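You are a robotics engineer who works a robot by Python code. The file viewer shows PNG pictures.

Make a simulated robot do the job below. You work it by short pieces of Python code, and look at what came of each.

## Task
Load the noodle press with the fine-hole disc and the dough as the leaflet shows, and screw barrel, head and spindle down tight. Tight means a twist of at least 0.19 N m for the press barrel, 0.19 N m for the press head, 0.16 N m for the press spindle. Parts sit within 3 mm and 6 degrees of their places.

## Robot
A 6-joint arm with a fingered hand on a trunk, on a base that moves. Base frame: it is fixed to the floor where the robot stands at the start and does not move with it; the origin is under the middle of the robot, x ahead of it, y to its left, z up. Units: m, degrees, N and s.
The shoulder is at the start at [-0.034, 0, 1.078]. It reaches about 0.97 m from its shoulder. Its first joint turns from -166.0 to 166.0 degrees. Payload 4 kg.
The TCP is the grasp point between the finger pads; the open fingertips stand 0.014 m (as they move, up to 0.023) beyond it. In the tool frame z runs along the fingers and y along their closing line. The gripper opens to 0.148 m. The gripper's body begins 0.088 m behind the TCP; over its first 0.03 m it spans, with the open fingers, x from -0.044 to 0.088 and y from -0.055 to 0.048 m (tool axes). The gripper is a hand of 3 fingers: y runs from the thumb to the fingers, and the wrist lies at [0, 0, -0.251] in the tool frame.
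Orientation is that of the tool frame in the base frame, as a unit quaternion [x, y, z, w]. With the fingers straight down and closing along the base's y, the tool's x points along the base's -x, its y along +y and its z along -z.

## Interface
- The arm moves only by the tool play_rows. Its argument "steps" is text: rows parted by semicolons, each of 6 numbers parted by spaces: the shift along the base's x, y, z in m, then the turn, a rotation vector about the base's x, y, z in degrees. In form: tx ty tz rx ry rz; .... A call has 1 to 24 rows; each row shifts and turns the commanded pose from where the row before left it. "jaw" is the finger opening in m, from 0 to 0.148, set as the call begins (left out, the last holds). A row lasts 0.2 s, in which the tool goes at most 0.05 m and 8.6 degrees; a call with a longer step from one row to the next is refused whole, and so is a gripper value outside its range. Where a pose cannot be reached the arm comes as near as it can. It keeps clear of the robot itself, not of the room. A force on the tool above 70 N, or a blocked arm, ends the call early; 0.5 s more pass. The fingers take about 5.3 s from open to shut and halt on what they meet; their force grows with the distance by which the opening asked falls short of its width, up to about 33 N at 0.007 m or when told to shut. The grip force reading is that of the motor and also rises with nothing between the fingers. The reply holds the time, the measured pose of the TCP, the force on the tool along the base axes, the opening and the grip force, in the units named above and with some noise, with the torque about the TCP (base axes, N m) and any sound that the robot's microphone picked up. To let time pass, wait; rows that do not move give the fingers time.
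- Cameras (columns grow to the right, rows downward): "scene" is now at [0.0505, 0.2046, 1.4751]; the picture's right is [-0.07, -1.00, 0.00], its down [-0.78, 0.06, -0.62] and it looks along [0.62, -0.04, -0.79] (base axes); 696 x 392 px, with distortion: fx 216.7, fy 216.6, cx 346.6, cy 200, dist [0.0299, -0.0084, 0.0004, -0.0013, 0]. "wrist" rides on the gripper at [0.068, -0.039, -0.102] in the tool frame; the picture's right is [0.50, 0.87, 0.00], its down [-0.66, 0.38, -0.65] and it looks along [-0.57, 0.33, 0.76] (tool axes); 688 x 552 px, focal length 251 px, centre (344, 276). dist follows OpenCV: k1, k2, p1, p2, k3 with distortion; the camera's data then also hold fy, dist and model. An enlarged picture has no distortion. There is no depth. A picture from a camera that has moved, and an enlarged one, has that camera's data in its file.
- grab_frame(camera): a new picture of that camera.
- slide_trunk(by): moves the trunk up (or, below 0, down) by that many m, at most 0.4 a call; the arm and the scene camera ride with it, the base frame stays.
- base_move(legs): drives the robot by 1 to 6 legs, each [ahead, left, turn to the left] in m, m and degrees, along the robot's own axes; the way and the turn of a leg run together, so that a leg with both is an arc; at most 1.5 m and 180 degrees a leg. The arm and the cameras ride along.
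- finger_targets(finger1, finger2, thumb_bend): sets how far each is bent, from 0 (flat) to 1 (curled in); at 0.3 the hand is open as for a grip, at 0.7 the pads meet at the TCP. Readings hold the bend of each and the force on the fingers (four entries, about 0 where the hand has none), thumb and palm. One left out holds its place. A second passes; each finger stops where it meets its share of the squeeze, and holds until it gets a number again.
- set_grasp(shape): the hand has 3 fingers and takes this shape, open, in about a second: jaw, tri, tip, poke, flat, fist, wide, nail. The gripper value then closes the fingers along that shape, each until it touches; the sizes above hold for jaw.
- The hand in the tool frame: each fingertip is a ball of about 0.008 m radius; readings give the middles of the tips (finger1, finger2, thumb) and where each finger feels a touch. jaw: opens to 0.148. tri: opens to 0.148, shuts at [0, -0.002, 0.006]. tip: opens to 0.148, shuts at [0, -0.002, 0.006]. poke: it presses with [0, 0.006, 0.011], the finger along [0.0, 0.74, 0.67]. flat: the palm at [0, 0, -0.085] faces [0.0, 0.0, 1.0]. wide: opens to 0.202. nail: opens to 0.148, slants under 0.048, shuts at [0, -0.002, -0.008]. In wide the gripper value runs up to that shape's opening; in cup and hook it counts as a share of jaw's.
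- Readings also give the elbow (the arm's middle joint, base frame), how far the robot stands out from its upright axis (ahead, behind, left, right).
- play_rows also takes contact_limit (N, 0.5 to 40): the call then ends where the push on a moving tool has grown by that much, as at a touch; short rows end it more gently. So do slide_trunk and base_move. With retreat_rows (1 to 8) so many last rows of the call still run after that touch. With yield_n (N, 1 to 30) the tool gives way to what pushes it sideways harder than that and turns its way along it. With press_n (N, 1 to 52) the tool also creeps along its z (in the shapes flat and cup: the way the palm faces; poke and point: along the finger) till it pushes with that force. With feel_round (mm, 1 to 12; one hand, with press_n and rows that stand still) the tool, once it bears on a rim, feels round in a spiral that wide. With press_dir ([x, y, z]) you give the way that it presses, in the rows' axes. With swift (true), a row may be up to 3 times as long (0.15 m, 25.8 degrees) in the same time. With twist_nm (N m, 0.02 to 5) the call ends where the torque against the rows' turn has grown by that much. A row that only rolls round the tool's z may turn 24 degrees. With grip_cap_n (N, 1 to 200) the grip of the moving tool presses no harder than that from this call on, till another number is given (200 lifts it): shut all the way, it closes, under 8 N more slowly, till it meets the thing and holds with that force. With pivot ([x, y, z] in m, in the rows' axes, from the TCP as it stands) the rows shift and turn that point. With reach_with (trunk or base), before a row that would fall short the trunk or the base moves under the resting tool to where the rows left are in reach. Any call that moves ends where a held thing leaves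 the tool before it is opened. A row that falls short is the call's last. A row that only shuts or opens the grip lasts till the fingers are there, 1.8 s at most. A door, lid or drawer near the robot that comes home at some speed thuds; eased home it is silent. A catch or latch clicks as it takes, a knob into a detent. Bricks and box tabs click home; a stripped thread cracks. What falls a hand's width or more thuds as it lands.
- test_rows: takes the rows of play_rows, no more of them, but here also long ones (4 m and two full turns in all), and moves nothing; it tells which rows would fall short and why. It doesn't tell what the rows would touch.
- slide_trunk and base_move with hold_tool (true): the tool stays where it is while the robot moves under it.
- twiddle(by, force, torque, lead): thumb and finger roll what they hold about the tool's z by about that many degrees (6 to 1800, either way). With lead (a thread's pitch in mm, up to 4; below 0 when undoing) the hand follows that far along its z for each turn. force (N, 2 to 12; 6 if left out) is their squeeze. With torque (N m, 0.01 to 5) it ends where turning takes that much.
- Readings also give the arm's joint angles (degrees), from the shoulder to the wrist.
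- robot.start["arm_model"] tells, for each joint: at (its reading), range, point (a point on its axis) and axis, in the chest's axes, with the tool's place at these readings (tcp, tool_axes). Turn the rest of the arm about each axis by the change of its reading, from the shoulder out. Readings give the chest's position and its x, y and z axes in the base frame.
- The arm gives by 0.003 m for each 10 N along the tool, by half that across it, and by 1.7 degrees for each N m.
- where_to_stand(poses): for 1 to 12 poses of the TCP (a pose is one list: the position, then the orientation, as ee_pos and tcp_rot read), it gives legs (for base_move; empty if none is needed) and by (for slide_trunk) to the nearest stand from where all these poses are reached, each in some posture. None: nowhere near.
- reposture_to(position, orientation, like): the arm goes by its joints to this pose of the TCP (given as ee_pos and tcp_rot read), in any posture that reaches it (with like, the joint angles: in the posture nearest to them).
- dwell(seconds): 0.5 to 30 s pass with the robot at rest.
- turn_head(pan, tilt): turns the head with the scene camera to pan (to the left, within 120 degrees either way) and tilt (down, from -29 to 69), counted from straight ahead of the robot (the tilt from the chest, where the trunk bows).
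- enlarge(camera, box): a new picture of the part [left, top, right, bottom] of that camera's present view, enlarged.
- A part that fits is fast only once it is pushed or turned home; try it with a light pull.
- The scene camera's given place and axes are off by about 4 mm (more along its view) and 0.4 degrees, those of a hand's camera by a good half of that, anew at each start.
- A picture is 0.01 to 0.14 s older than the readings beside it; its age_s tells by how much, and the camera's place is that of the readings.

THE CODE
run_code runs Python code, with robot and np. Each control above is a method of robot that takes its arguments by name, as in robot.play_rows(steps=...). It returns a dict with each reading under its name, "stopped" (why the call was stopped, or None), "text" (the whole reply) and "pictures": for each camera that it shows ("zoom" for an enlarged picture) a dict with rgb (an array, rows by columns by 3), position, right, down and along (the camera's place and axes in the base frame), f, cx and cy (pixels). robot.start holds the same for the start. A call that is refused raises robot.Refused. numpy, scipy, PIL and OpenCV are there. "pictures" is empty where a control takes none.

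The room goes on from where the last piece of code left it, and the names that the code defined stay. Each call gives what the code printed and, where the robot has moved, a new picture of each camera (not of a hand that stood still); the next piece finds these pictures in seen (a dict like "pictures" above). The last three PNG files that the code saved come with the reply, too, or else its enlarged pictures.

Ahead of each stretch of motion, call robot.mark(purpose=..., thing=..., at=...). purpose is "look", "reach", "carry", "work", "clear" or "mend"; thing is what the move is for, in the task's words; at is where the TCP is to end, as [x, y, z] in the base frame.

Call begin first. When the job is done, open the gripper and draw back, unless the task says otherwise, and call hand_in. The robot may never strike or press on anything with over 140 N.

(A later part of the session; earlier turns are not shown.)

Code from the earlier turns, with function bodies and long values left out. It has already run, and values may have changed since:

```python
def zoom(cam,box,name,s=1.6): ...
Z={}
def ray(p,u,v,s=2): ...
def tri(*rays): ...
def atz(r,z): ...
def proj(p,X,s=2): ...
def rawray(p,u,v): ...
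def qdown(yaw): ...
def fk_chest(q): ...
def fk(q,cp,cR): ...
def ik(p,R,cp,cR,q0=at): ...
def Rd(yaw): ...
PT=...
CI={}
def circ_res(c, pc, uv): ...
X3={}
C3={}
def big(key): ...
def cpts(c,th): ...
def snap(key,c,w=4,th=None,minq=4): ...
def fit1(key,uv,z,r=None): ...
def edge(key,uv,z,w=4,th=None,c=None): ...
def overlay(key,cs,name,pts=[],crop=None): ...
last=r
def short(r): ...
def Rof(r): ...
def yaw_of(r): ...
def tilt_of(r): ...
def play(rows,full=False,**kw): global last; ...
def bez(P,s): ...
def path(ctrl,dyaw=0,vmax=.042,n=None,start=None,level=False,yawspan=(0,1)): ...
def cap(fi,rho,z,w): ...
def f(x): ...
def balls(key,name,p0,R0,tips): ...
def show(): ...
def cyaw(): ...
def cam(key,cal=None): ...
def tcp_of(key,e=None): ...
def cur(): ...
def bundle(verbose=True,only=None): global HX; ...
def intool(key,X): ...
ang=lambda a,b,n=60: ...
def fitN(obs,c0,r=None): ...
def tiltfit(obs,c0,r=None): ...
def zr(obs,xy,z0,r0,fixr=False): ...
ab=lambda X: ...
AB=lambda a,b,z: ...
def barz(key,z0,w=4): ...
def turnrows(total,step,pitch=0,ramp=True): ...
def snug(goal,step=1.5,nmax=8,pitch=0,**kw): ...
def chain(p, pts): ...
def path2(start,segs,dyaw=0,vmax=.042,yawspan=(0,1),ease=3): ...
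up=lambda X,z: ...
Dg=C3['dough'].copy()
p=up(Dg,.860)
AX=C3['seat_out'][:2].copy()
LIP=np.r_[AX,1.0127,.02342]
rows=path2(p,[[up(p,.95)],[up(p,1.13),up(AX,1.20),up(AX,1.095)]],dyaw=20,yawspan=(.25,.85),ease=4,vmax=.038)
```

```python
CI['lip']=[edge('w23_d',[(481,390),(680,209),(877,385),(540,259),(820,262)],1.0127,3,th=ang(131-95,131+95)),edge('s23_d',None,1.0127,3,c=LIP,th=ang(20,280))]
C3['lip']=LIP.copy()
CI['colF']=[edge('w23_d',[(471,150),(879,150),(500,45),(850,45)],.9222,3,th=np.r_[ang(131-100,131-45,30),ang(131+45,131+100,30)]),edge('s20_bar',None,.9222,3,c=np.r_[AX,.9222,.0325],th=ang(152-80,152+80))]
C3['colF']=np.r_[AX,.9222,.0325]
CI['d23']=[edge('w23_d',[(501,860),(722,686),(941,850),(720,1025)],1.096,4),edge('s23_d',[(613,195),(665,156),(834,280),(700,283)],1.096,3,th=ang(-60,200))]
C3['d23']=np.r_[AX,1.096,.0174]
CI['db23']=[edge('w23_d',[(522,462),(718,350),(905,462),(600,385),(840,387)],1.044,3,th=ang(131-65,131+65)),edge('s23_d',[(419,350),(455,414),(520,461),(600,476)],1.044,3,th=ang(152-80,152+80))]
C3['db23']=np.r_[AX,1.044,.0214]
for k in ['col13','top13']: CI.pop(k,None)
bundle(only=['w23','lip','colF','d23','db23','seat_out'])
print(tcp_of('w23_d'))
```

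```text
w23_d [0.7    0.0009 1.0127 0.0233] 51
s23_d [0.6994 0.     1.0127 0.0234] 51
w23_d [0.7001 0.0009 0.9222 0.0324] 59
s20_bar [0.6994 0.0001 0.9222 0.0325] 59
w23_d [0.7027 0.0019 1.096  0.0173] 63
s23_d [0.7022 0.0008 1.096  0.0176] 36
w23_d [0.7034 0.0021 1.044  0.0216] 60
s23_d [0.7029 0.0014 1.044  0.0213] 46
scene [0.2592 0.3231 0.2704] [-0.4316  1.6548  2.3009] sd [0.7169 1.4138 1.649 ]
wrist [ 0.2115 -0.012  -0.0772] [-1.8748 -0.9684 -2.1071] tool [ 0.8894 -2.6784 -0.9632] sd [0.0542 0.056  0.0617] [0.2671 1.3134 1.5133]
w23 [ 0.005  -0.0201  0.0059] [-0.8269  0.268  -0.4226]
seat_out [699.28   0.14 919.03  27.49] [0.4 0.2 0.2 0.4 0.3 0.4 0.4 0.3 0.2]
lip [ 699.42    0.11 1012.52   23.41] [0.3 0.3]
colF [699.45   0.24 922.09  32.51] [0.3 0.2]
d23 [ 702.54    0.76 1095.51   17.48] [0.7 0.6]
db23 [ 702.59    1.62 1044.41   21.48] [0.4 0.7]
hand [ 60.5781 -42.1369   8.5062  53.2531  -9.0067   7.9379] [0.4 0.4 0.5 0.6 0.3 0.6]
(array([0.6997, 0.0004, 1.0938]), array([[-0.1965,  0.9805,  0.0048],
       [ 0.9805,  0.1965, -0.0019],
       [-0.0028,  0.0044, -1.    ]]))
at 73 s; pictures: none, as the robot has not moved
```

```python
d=[-.00315,-.0011]
rows=[[d[0]*.4,d[1]*.4,-.003,0,0,0],[d[0]*.4,d[1]*.4,-.0045,0,0,0],[d[0]*.2,d[1]*.2,-.0045,0,0,0]]+[[0,0,-.005,0,0,0]]*9+[[0,0,-.003,0,0,0],[0,0,-.002,0,0,0]]+[[0,0,-.001,0,0,0]]*5
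play(rows,contact_limit=2.5,full=True);show()
Z['w24_d']=zoom('wrist',[265,150,430,320],'z1.png',2)
Z['s24_d']=zoom('scene',[480,190,570,250],'z2.png',2)
```

```text
time: 77.1
ee_pos: [0.6981, -0.001, 1.0297]
tcp_rot: [0.634, 0.773, 0.001, 0.004]
ft_force: [-0.3, -0.3, 0.8]
wrist_torque: [-0.01, -0.02, -0.02]
width: 0.0368
finger_force: 4.9
shape: jaw
bend: [0.58, 0.6, 0.61]
finger forces: [5.5, 5.4, 0.0, 0.0, 3.6, 0.0]
fingertips: [[0.0252, 0.0153, 0.0063], [-0.0236, 0.0143, 0.0067], [-0.001, -0.0251, 0.0063]]
touch: [[0.0199, 0.0125, 0.0066], [-0.0179, 0.0123, 0.0074], [-0.0005, -0.0179, 0.0069]]
joint angles: [38.5, 4.2, 0.0, 110.9, 6.9, 57.2, -21.5]
elbow: [0.3888, 0.0526, 1.4342]
joints allow a turn about the tool's z of: [190.0, -150.0]
trunk travel left (down, up): [-0.23, 0.087]
robot x, y, heading: [0.3009, 0.0435, 31.5]
stands out: [0.373, 0.301, 0.34, 0.314]
chest position: [0.2476, 0.0105, 1.0825]
chest axes: [[0.8393, 0.5177, -0.1661], [-0.525, 0.8511, 0.0], [0.1413, 0.0872, 0.9861]]
head pan, tilt: [-4.1, 51.8]
stopped in row 17: the force on the tool changed by as much as was asked; the commanded pose now lies on the row's line, as far along as the tool got
tcp [ 698.1    -1.69 1032.57] yaw -78.66 tilt [ 0.39 -0.31]
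at 77 s; pictures: scene, wrist, z1.png, z2.png
```

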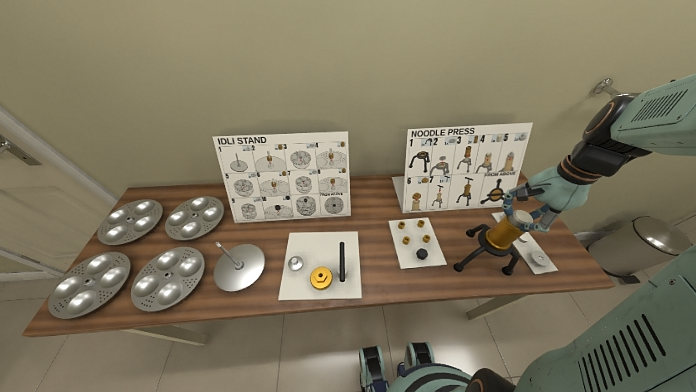

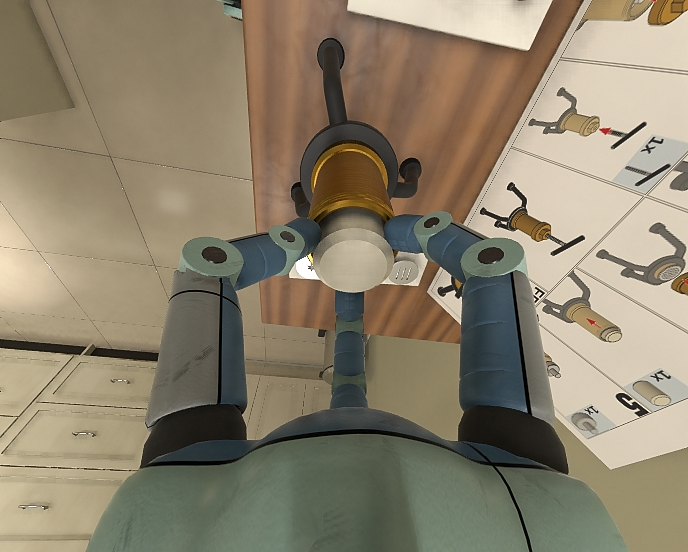

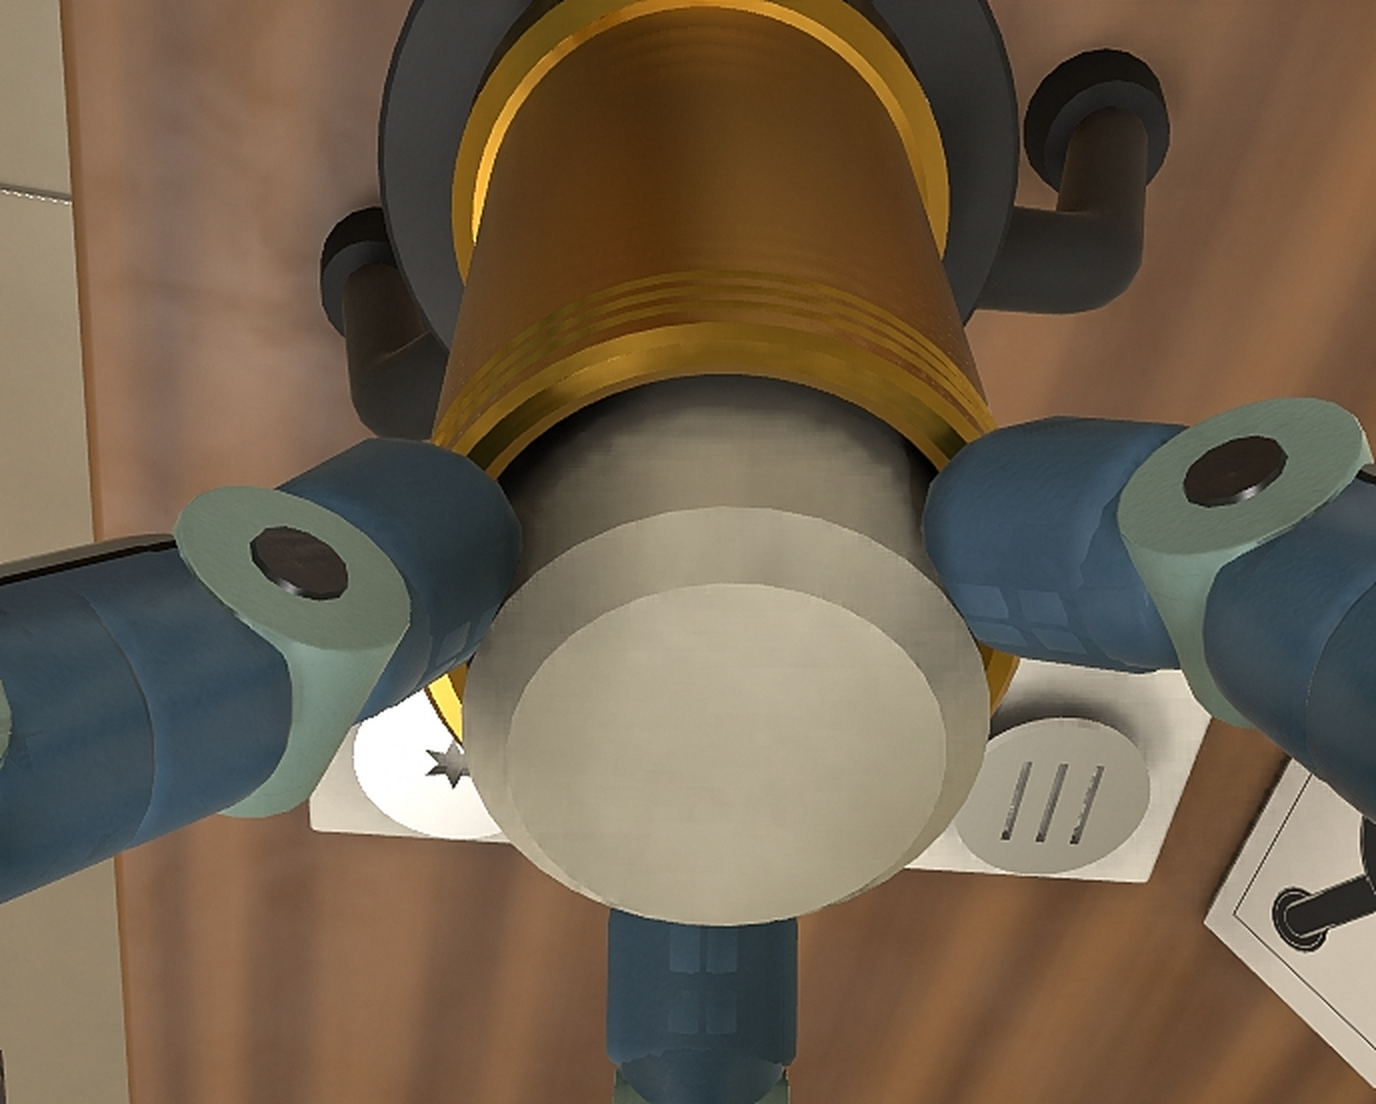

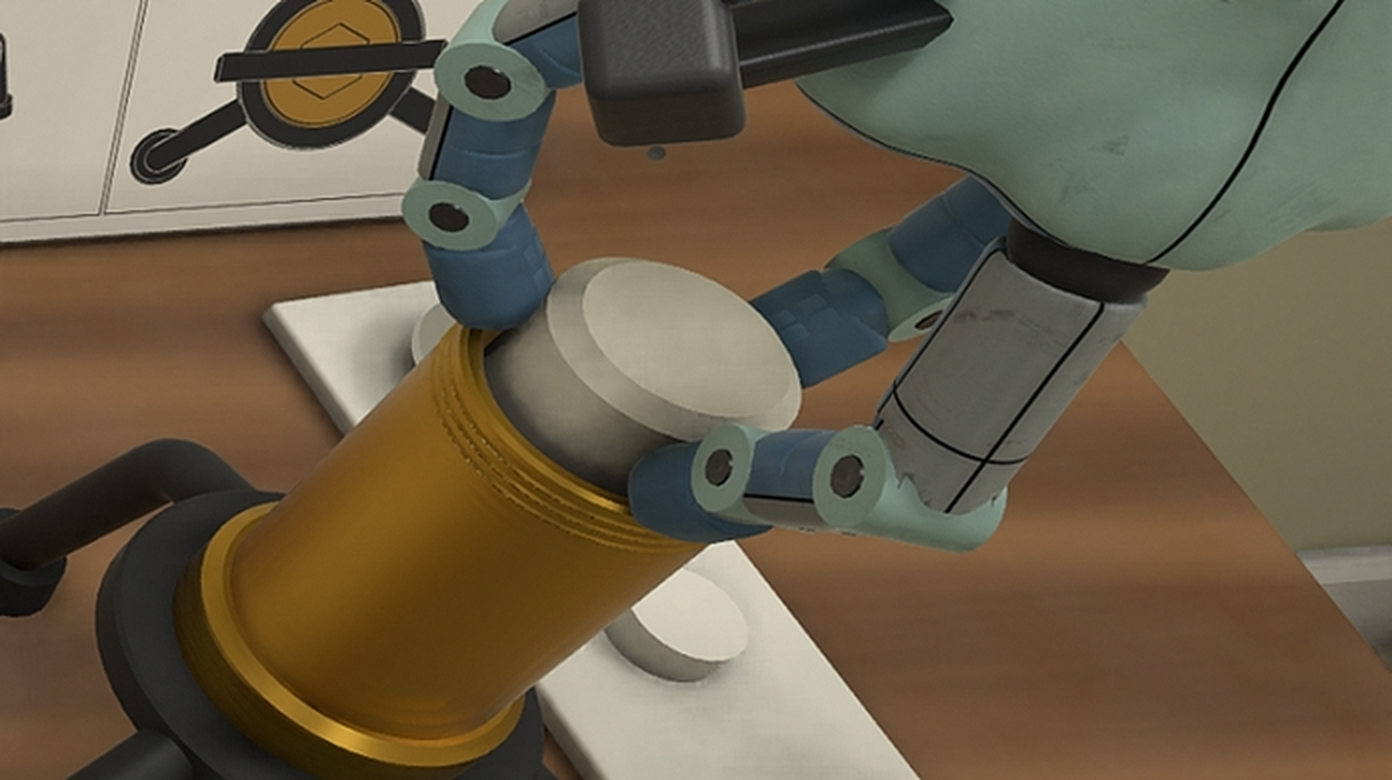

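```python
robot.mark(purpose="clear",thing="dough",at=[0.697,-0.001,1.075])
play([[0]*6,[0,0,.0005,0,0,0],[0,0,.003,0,0,0],[0,0,.010,0,0,0],[0,0,.018,0,0,0],[0,0,.012,0,0,0]],jaw=0.050,full=True);show()
Z['w25_d']=zoom('wrist',[275,135,420,275],'z1.png',2)
overlay('w25_d',[C3['lip'],np.r_[AX,.9209+.0555,.0174]],'z1.png')
```

```text
time: 79.3
ee_pos: [0.6979, -0.002, 1.0748]
tcp_rot: [0.634, 0.773, 0.001, 0.004]
ft_force: [0.4, 0.2, 0.2]
wrist_torque: [0.0, -0.01, -0.02]
width: 0.0498
finger_force: 0.0
shape: jaw
bend: [0.56, 0.56, 0.56]
finger forces: [0.1, 0.0, 0.1, 0.0, 0.0, 0.0]
fingertips: [[0.0291, 0.0173, 0.0061], [-0.0292, 0.0172, 0.006], [-0.0003, -0.0333, 0.0053]]
joint angles: [39.2, 1.5, 0.0, 106.6, 6.5, 64.2, -21.3]
elbow: [0.3705, 0.0517, 1.4398]
joints allow a turn about the tool's z of: [190.0, -150.0]
trunk travel left (down, up): [-0.23, 0.087]
robot x, y, heading: [0.3009, 0.0435, 31.5]
stands out: [0.374, 0.301, 0.34, 0.317]
chest position: [0.2475, 0.0105, 1.0824]
chest axes: [[0.8393, 0.5177, -0.166], [-0.525, 0.8511, 0.0], [0.1413, 0.0872, 0.9861]]
head pan, tilt: [-4.1, 51.8]
tcp [ 697.22   -2.04 1075.51] yaw -78.74 tilt [ 0.5  -0.24]
at 79 s; pictures: scene, wrist, z1.png
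```

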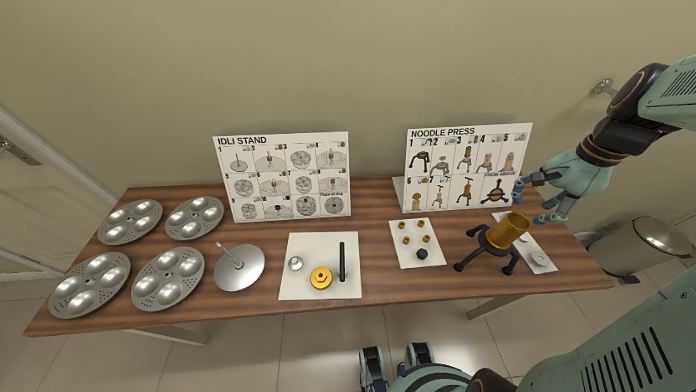

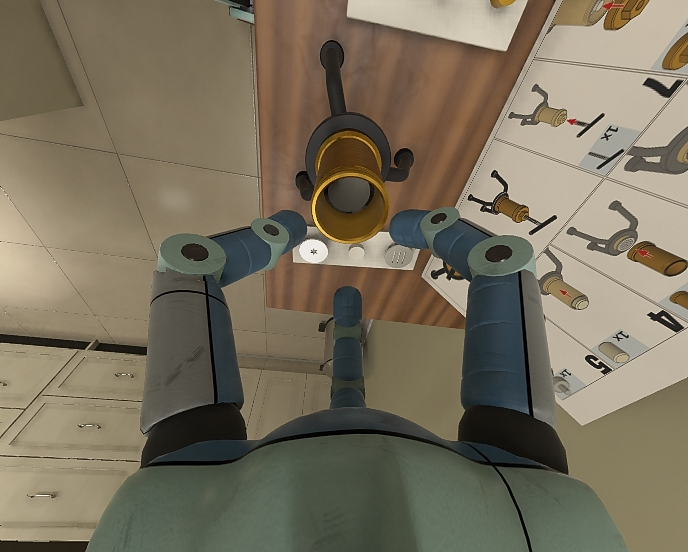

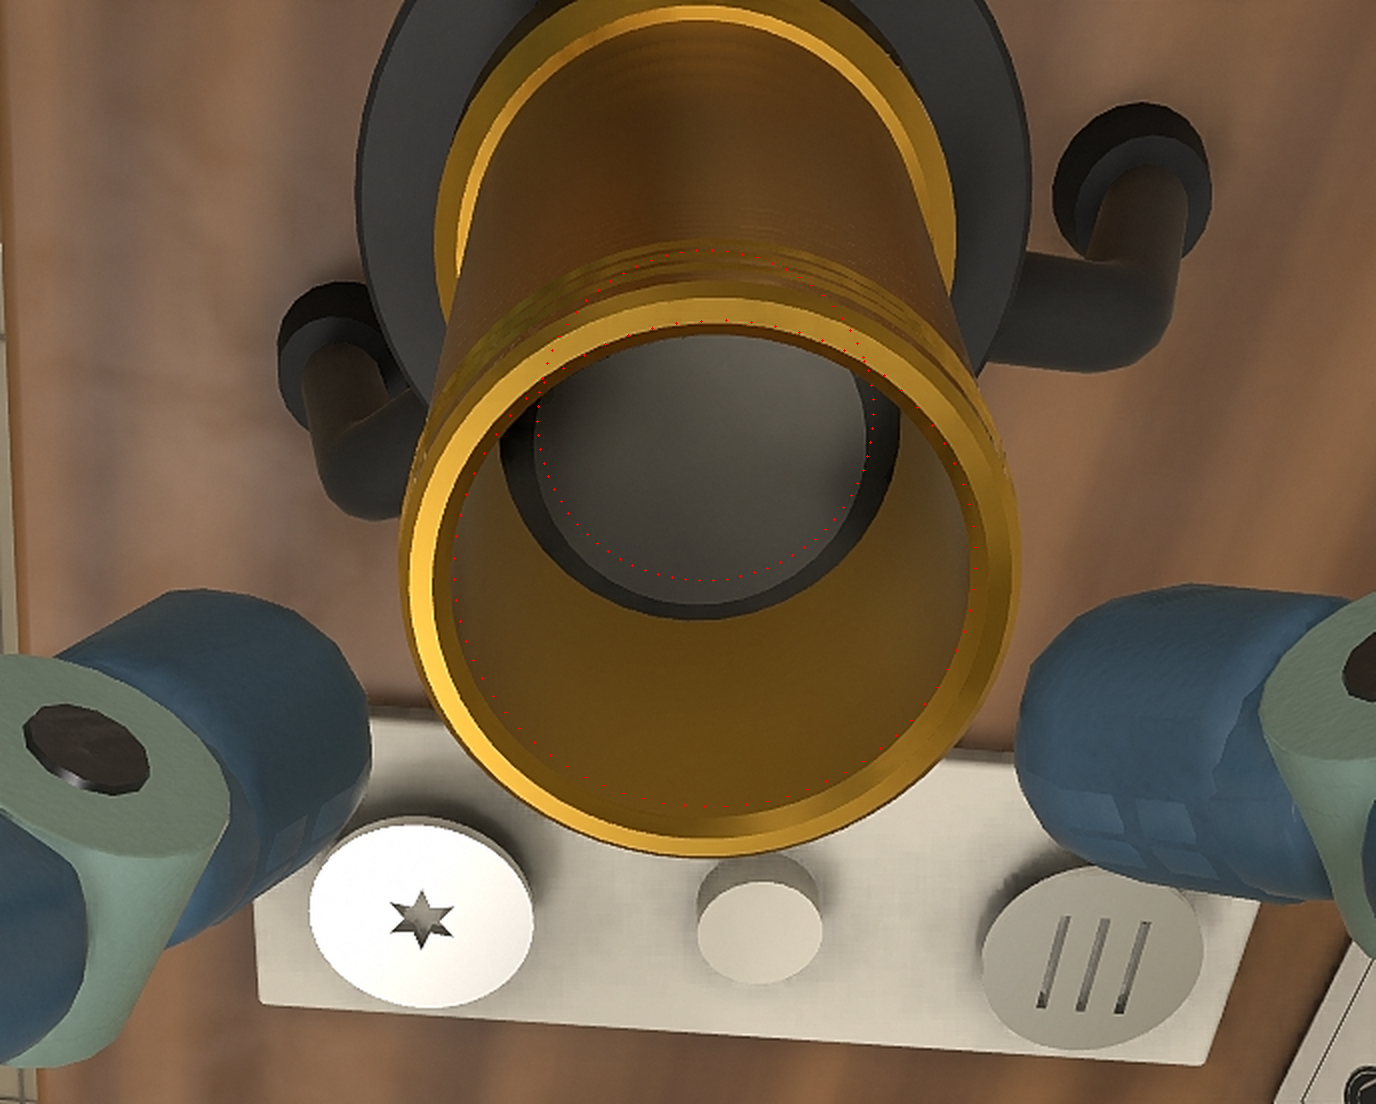

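```python
CI['lip'].append(edge('w25_d',[(451,570),(712,334),(972,570),(540,397),(890,400)],1.0125,3,th=ang(131-110,131+110)))
CI['colF'].append(edge('w25_d',[(434,240),(956,250),(480,100),(900,85)],.922,4,th=np.r_[ang(131-100,131-35,30),ang(131+35,131+100,30)]))
PT['star'].append(('w25_d',422,919))
for k in ['d23','db23']: CI.pop(k,None)
bundle(only=['w25','lip','colF','ptop'])
e=edge('w25_d',[(535,450),(700,604),(866,440),(580,556),(820,552)],.9765,3,th=ang(131+90,131+270))
print('dough top',fit1('w25_d',e[1],.9765,r=.01743)[0]*1e3)
AX=C3['lip'][:2].copy()
```

```text
w25_d [ 0.6998 -0.0011  1.0125  0.0234] 58
w25_d [ 0.6999 -0.0011  0.922   0.0325] 59
scene [0.2816 0.3204 0.2721] [-0.3696  1.8462  2.1668] sd [0.7134 1.4165 1.6476]
wrist [ 0.2006 -0.024  -0.0854] [-1.8097 -1.0053 -2.0843] tool [ 0.9332 -2.6286 -0.9219] sd [0.0523 0.055  0.0616] [0.2641 1.3122 1.5125]
w25 [ 0.0607 -0.0039  0.0098] [ 0.4888 -0.4374 -0.2413]
ptop [0.4032 0.5087 0.8407] [0.4 1.2 0.6 1.5]
lip [ 699.75   -0.19 1012.42   23.41] [0.3 0.3 0.3]
colF [699.89  -0.28 921.52  32.53] [0.3 0.2 0.3]
hand [ 60.6024 -42.1383   8.5242  53.2729  -9.0176   7.9573] [0.3 0.4 0.5 0.5 0.2 0.5]
w25_d [ 0.7005 -0.0014  0.9765  0.0174] 60
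dough top [700.6751  -1.6231 975.7731  17.43  ]
at 79 s; pictures: none, as the robot has not moved
```

```python
Z['s25_full']=robot.grab_frame(camera='scene')['pictures']['scene']
print('idli rod',ab(tri(rawray(cam('s_full'),153,255),rawray(cam('s25_full'),217,243))[0]))
print('idli rim',ab(atz(rawray(cam('s25_full'),264,262),.815)))
cp=np.array(last['chest position']);cR=np.array(last['chest axes']).T
for X,y in [(up(X3['ptop'],.84),-60),(up(X3['ptop'],.95),-60),(up(C3['hhole'],.82),-31),(up(C3['hhole'],.98),-31),(up(C3['hold'],.91),28),(up(C3['hold'],1.05),28),(AB(.58,-.12,1.05),0),(AB(.58,-.12,1.15),0)]:
    q,e=ik(X,Rd(y),cp,cR);print(X,q,round(e,4),fk(q,cp,cR)[2][3])
```

```text
idli rod [0.6196 0.3934 0.9619]
idli rim [0.6239 0.3195 0.815 ]
[0.4032 0.5087 0.84  ] [-43.7754  31.766    0.     104.7759 -10.9928  37.0304  53.8567] 0.0 [0.3705 0.2729 1.3441]
[0.4032 0.5087 0.95  ] [-45.2781  21.0341   0.     101.4869  -8.7246  51.0434  52.0555] 0.0 [0.3571 0.22   1.3887]
[0.401  0.4138 0.82  ] [-40.3193  25.4377   0.     123.5233 -15.0307  24.4625  26.3261] 0.0 [0.3767 0.2386 1.37  ]
[0.401  0.4138 0.98  ] [-42.8705   6.4541   0.     118.1007  -8.6422  48.7301  20.863 ] 0.0 [0.3452 0.1347 1.4303]
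[0.4432 0.3641 0.91  ] [-33.0856   9.599    0.     127.4779  -9.0381  35.2249 -46.2095] 0.0 [0.3656 0.1475 1.4213]
[0.4432 0.3641 1.05  ] [-35.1997  -4.0273   0.     117.4412  -6.4162  58.9065 -48.186 ] 0.0 [0.3303 0.0695 1.4468]
[0.5565 0.2027 1.05  ] [ -0.2675 -12.0308   0.     124.7576  -0.0524  57.7107 -58.041 ] 0.0 [0.2914 0.0374 1.4531]
[0.5565 0.2027 1.15  ] [ -0.2831 -16.7749   0.     112.2562  -0.0489  74.9561 -58.0405] 0.0 [0.265  0.0209 1.4536]
at 79 s; pictures: none, as the robot has not moved
```

```python
Pt=X3['ptop'].copy();p=tcp_of('w25_d')[0]
rows=path2(p,[[AB(.6,-.3,1.11),up(Pt,1.09),up(Pt,.91)],[up(Pt,.88)]],dyaw=-45+78.7,yawspan=(0,.8),ease=4)
rows[:,3]+=0.25/len(rows);rows[:,4]+=0.3/len(rows)
for q in np.cumsum(rows,0): print(ab(q[:3]+p),q[5])
robot.mark(purpose="reach",thing="piston",at=[Pt[0],Pt[1],0.84])
play(rows,jaw=0.030);show()
Z['w26_p']=zoom('wrist',[275,150,420,290],'z1.png',2)
overlay('w26_p',[np.r_[Pt,.008]],'z1.png')
Z['s26_p']=zoom('scene',[265,225,355,295],'z2.png',2)
```

```text
[ 0.5934 -0.358   1.079 ] 0.619485294117647
[ 0.5946 -0.3383  1.0834] 1.8584558823529413
[ 0.5961 -0.3081  1.087 ] 3.7169117647058827
[ 0.5977 -0.2676  1.0891] 6.194852941176471
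[ 0.5991 -0.2271  1.0893] 8.672794117647058
[ 0.6004 -0.1866  1.088 ] 11.150735294117649
[ 0.6016 -0.1461  1.0853] 13.628676470588237
[ 0.6027 -0.1058  1.0813] 16.106617647058822
[ 0.6038 -0.0656  1.076 ] 18.58455882352941
[ 0.6048 -0.0256  1.0692] 21.0625
[0.6058 0.0141 1.0607] 23.54044117647059
[0.6067 0.0533 1.0503] 26.01838235294118
[0.6076 0.0917 1.0375] 28.496323529411768
[0.6084 0.129  1.0215] 30.97426470588236
[0.6092 0.164  1.0011] 33.45220588235294
[0.6098 0.1946 0.9746] 33.7
[0.6103 0.2157 0.9402] 33.7
[0.6104 0.2209 0.9104] 33.7
[0.6104 0.2209 0.8901] 33.7
[0.6104 0.2209 0.88  ] 33.7
t 83.7 stop None pos [0.4038, 0.5092, 0.8798] yaw/tilt -44.77 [-0.06  0.15] F [0.1, -0.4, 0.6] T [0.01, -0.02, -0.01] w 0.0303 ff 0.1 q7 37.5
tcp [403.  508.8 879.8] yaw -44.72 tilt [0.02 0.07]
at 84 s; pictures: scene, wrist, z1.png, z2.png
```

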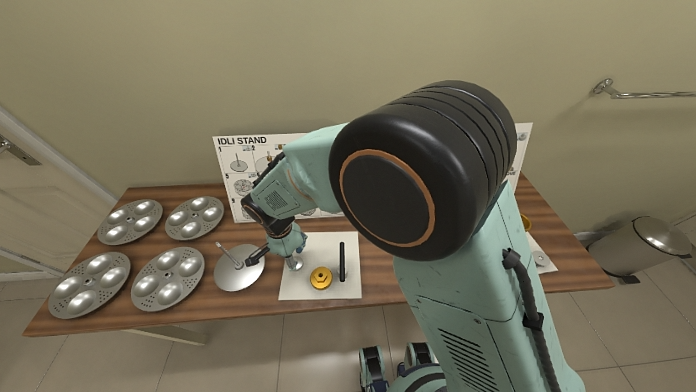

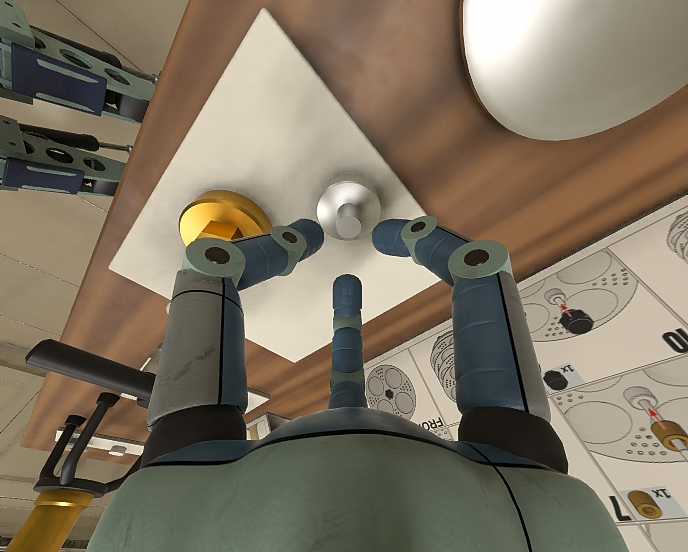

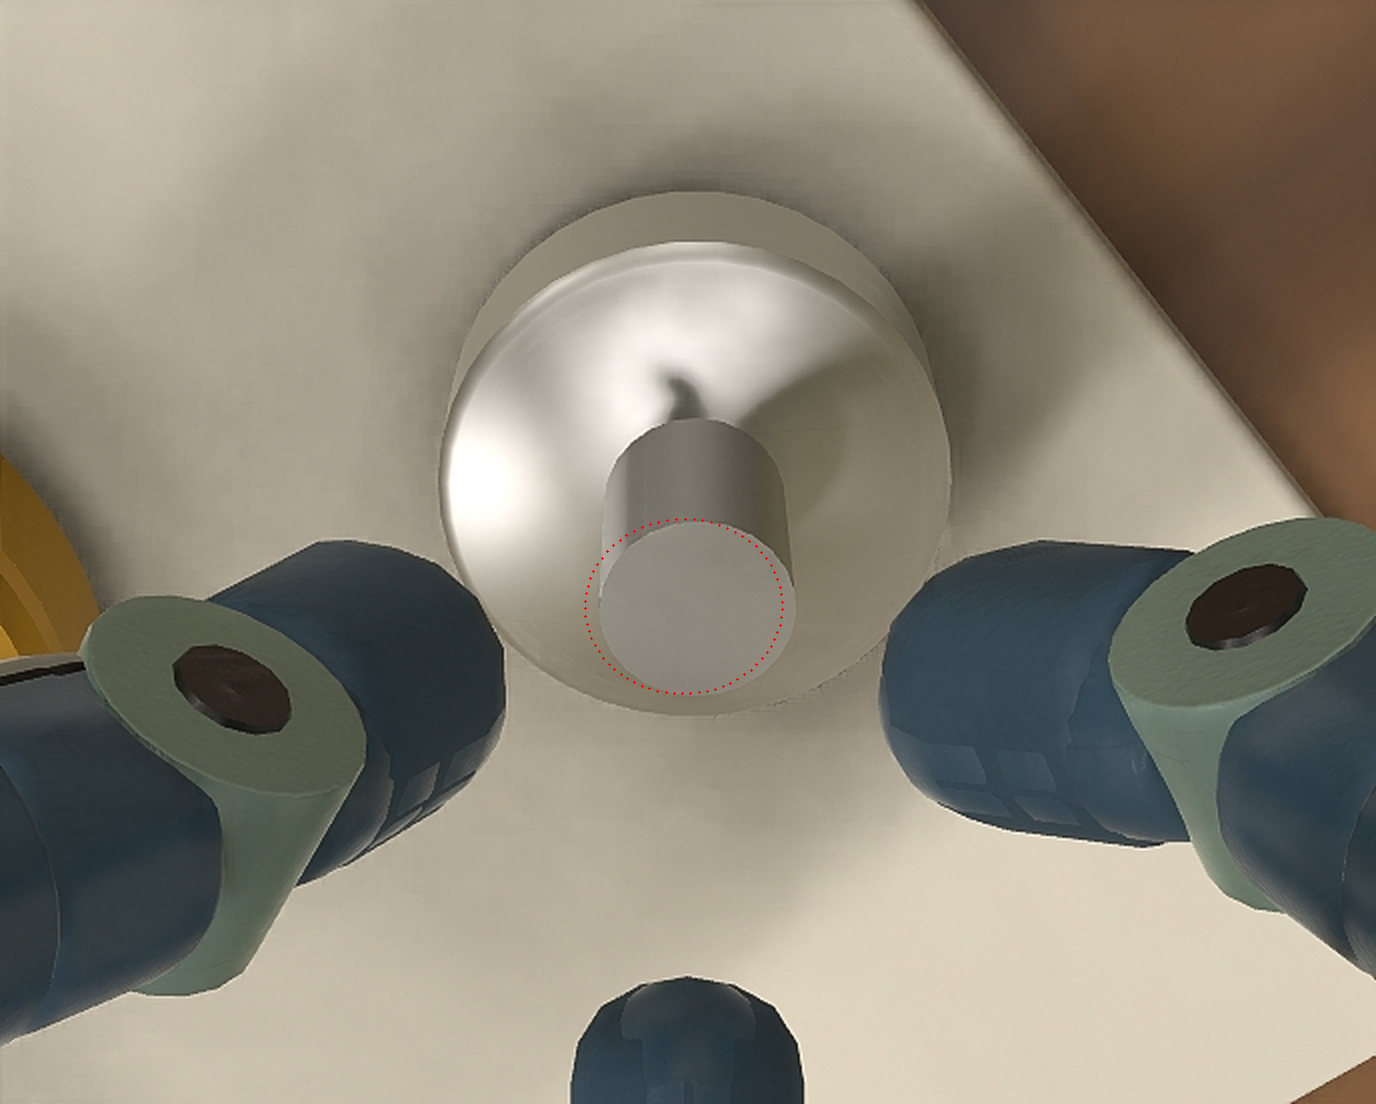

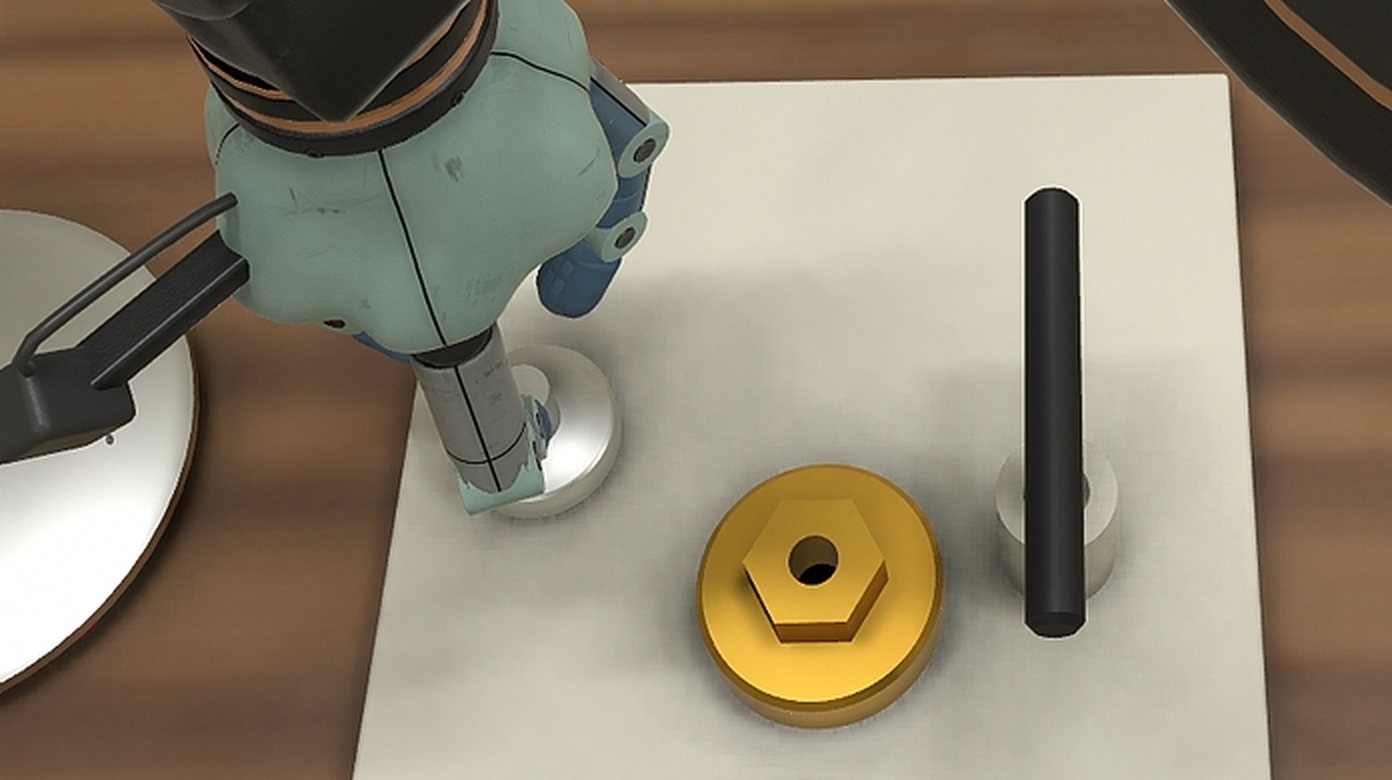

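```python
Z['w26_sp']=zoom('wrist',[0,320,190,470],'z2.png',2)
PT['ptop'].append(('w26_p',697.5,612))
CI['pis']=[edge('w26_p',[(439,490),(695,241),(952,490),(695,715)],.820,4,th=np.r_[ang(165-115,165+115),ang(165+150,165+210,15)])]
C3['pis']=np.r_[Pt[:2],.820,.0226]
CI['pis'].append(edge('w21_h',None,.820,5,c=C3['pis']))
CI['pis'].append(edge('w6_sp',[(562,688),(740,605),(790,628),(620,710),(640,626)],.820,3))
CI['stem']=[edge('w26_p',[(599,608),(697,521),(796,608),(697,696)],.8407,3),edge('s2_parts',None,.8407,3,c=np.r_[Pt,.008]),edge('w6_sp',None,.8407,3,c=np.r_[Pt,.008])]
C3['stem']=np.r_[Pt,.008]
bundle(only=['w26','pis','stem','ptop'])
p=tcp_of('w26_p')[0];print(p,C3['stem'][:3]-p)
print(zr([('w26_p',[(695,191),(560,230),(830,230)])],C3['pis'][:2],.808,C3['pis'][3],True))
```

```text
w26_p [0.404  0.5096 0.82   0.0228] 67
w21_h [0.4029 0.5087 0.82   0.0228] 31
w6_sp [0.4023 0.5106 0.82   0.0229] 66
w26_p [0.4036 0.5097 0.8407 0.008 ] 89
s2_parts [0.4033 0.5088 0.8407 0.008 ] 90
w6_sp [0.4031 0.509  0.8407 0.008 ] 85
scene [0.2872 0.331  0.2814] [-0.5643  1.8323  2.1245] sd [0.6902 1.3932 1.6352]
wrist [ 0.2011 -0.041  -0.0744] [-1.8011 -1.0225 -2.0936] tool [ 0.954  -2.6306 -0.9177] sd [0.0508 0.0529 0.0583] [0.262  1.3125 1.5126]
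w26 [ 0.0007 -0.0361 -0.0076] [-0.6749 -0.0503 -0.281 ]
ptop [0.4034 0.5089 0.8406] [0.2 1.  0.9 1.8 0.3]
pis [403.35 508.93 820.64  22.75] [0.4 0.3 0.4]
stem [403.34 508.96 840.62   7.99] [0.3 0.2 0.3]
hand [ 60.6009 -42.1078   8.5114  53.269   -8.9862   7.947 ] [0.3 0.5 0.5 0.6 0.2 0.6]
[0.4026 0.5081 0.88  ] [ 0.0008  0.0008 -0.0394]
(array([808.8,  22.8]), array([-0.3,  0.3,  0. ]))
at 84 s; pictures: z2.png
```

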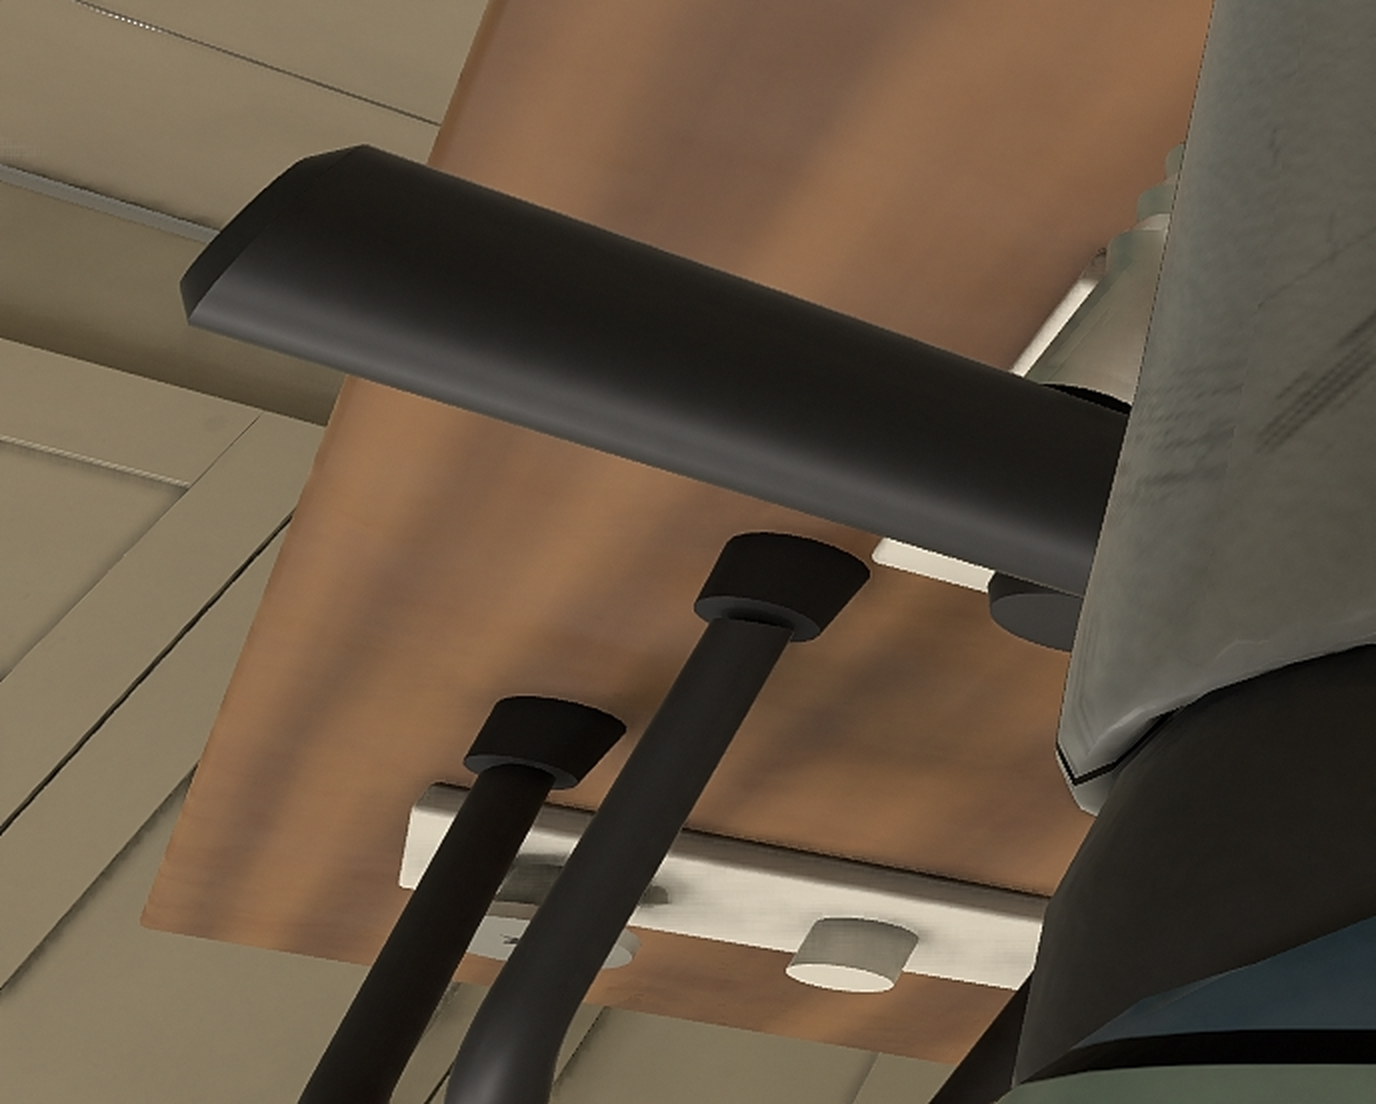

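```python
Pt=C3['stem'][:3].copy()
play(path([up(Pt,.865),up(Pt,.8415)],start=p,vmax=.014))
Z['w27_p']=zoom('wrist',[275,175,420,315],'z1.png',2)
overlay('w27_p',[C3['stem'],C3['pis']],'z1.png',pts=[tcp_of('w27_p')[0]])
```

```text
t 84.8 stop None pos [0.4047, 0.5102, 0.8415] yaw/tilt -44.77 [-0.06  0.15] F [0.1, 0.1, 1.0] T [0.01, -0.05, 0.03] w 0.0303 ff 0.0 q7 38.2
at 85 s; pictures: scene, wrist, z1.png
```

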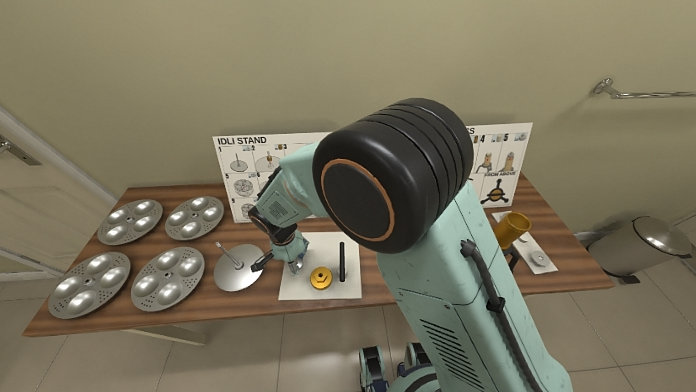

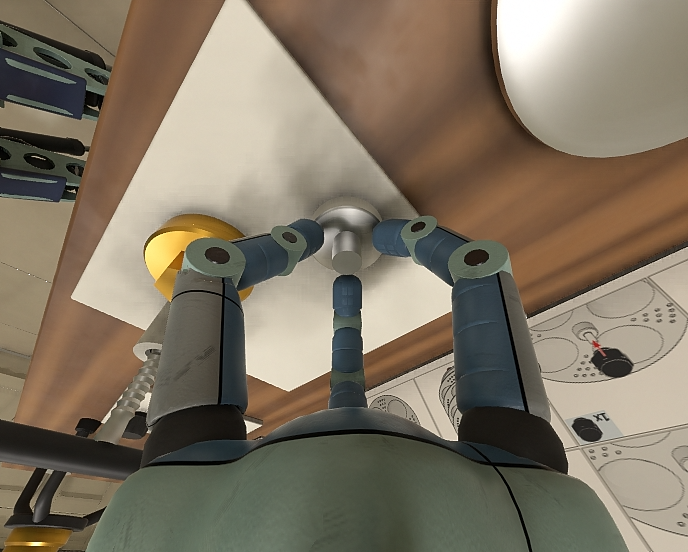

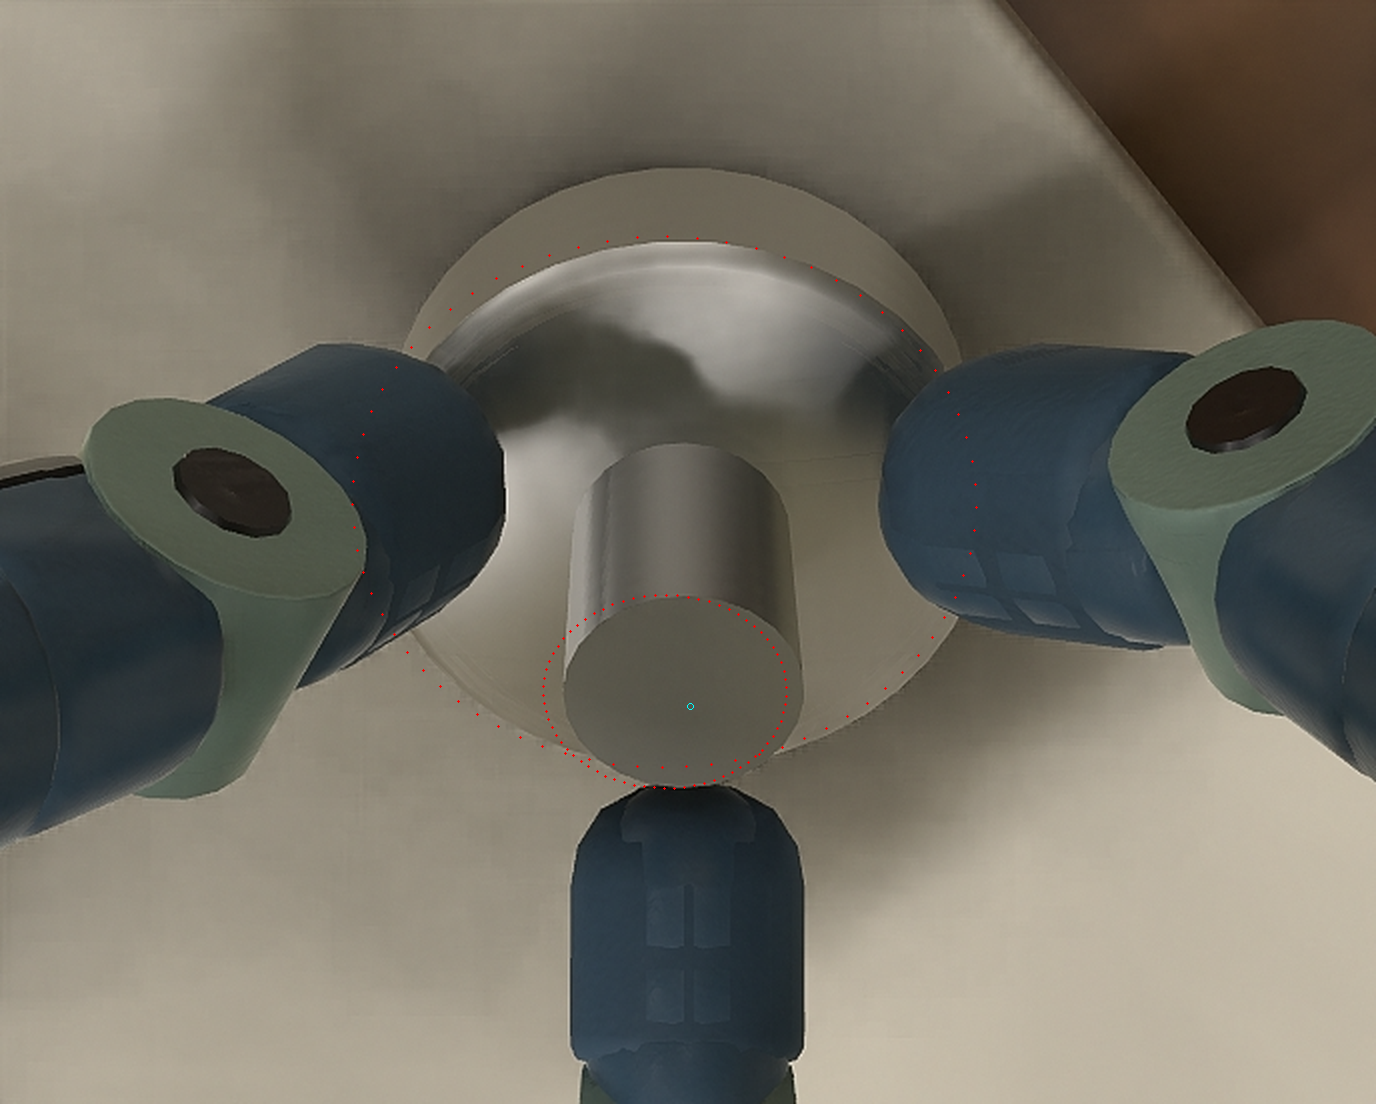

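```python
Z['w27_sp']=zoom('wrist',[40,320,190,470],'z2.png',2)
play([[0]*6]*3,jaw=0.006,grip_cap_n=12,full=True)
Z['w28_p']=zoom('wrist',[275,175,420,315],'z1.png',2)
```

```text
time: 86.0
ee_pos: [0.4046, 0.5102, 0.8414]
tcp_rot: [0.38, 0.925, 0.002, 0.0]
ft_force: [0.0, -0.2, 0.1]
mean force: [0.15, -0.06, -0.19]
wrist_torque: [-0.02, -0.01, 0.04]
width: 0.0135
finger_force: 11.6
shape: jaw
bend: [0.68, 0.68, 0.66]
finger forces: [10.6, 10.4, 0.0, 0.0, 10.2, 0.1]
fingertips: [[0.0124, 0.0057, 0.0048], [-0.0111, 0.0059, 0.0055], [-0.0001, -0.0131, 0.0048]]
touch: [[0.0068, 0.0037, 0.0046], [-0.0066, 0.0045, 0.0046], [-0.0006, -0.0078, 0.005]]
joint angles: [-43.6, 31.8, 0.0, 104.6, -10.9, 37.0, 38.2]
elbow: [0.37, 0.2762, 1.3433]
joints allow a turn about the tool's z of: [130.0, -210.0]
trunk travel left (down, up): [-0.23, 0.087]
robot x, y, heading: [0.3009, 0.0435, 31.5]
stands out: [0.391, 0.301, 0.425, 0.26]
chest position: [0.2476, 0.0105, 1.0825]
chest axes: [[0.8393, 0.5177, -0.1661], [-0.525, 0.8511, 0.0], [0.1414, 0.0872, 0.9861]]
head pan, tilt: [-4.1, 51.8]
at 86 s; pictures: scene, wrist, z2.png, z1.png
```

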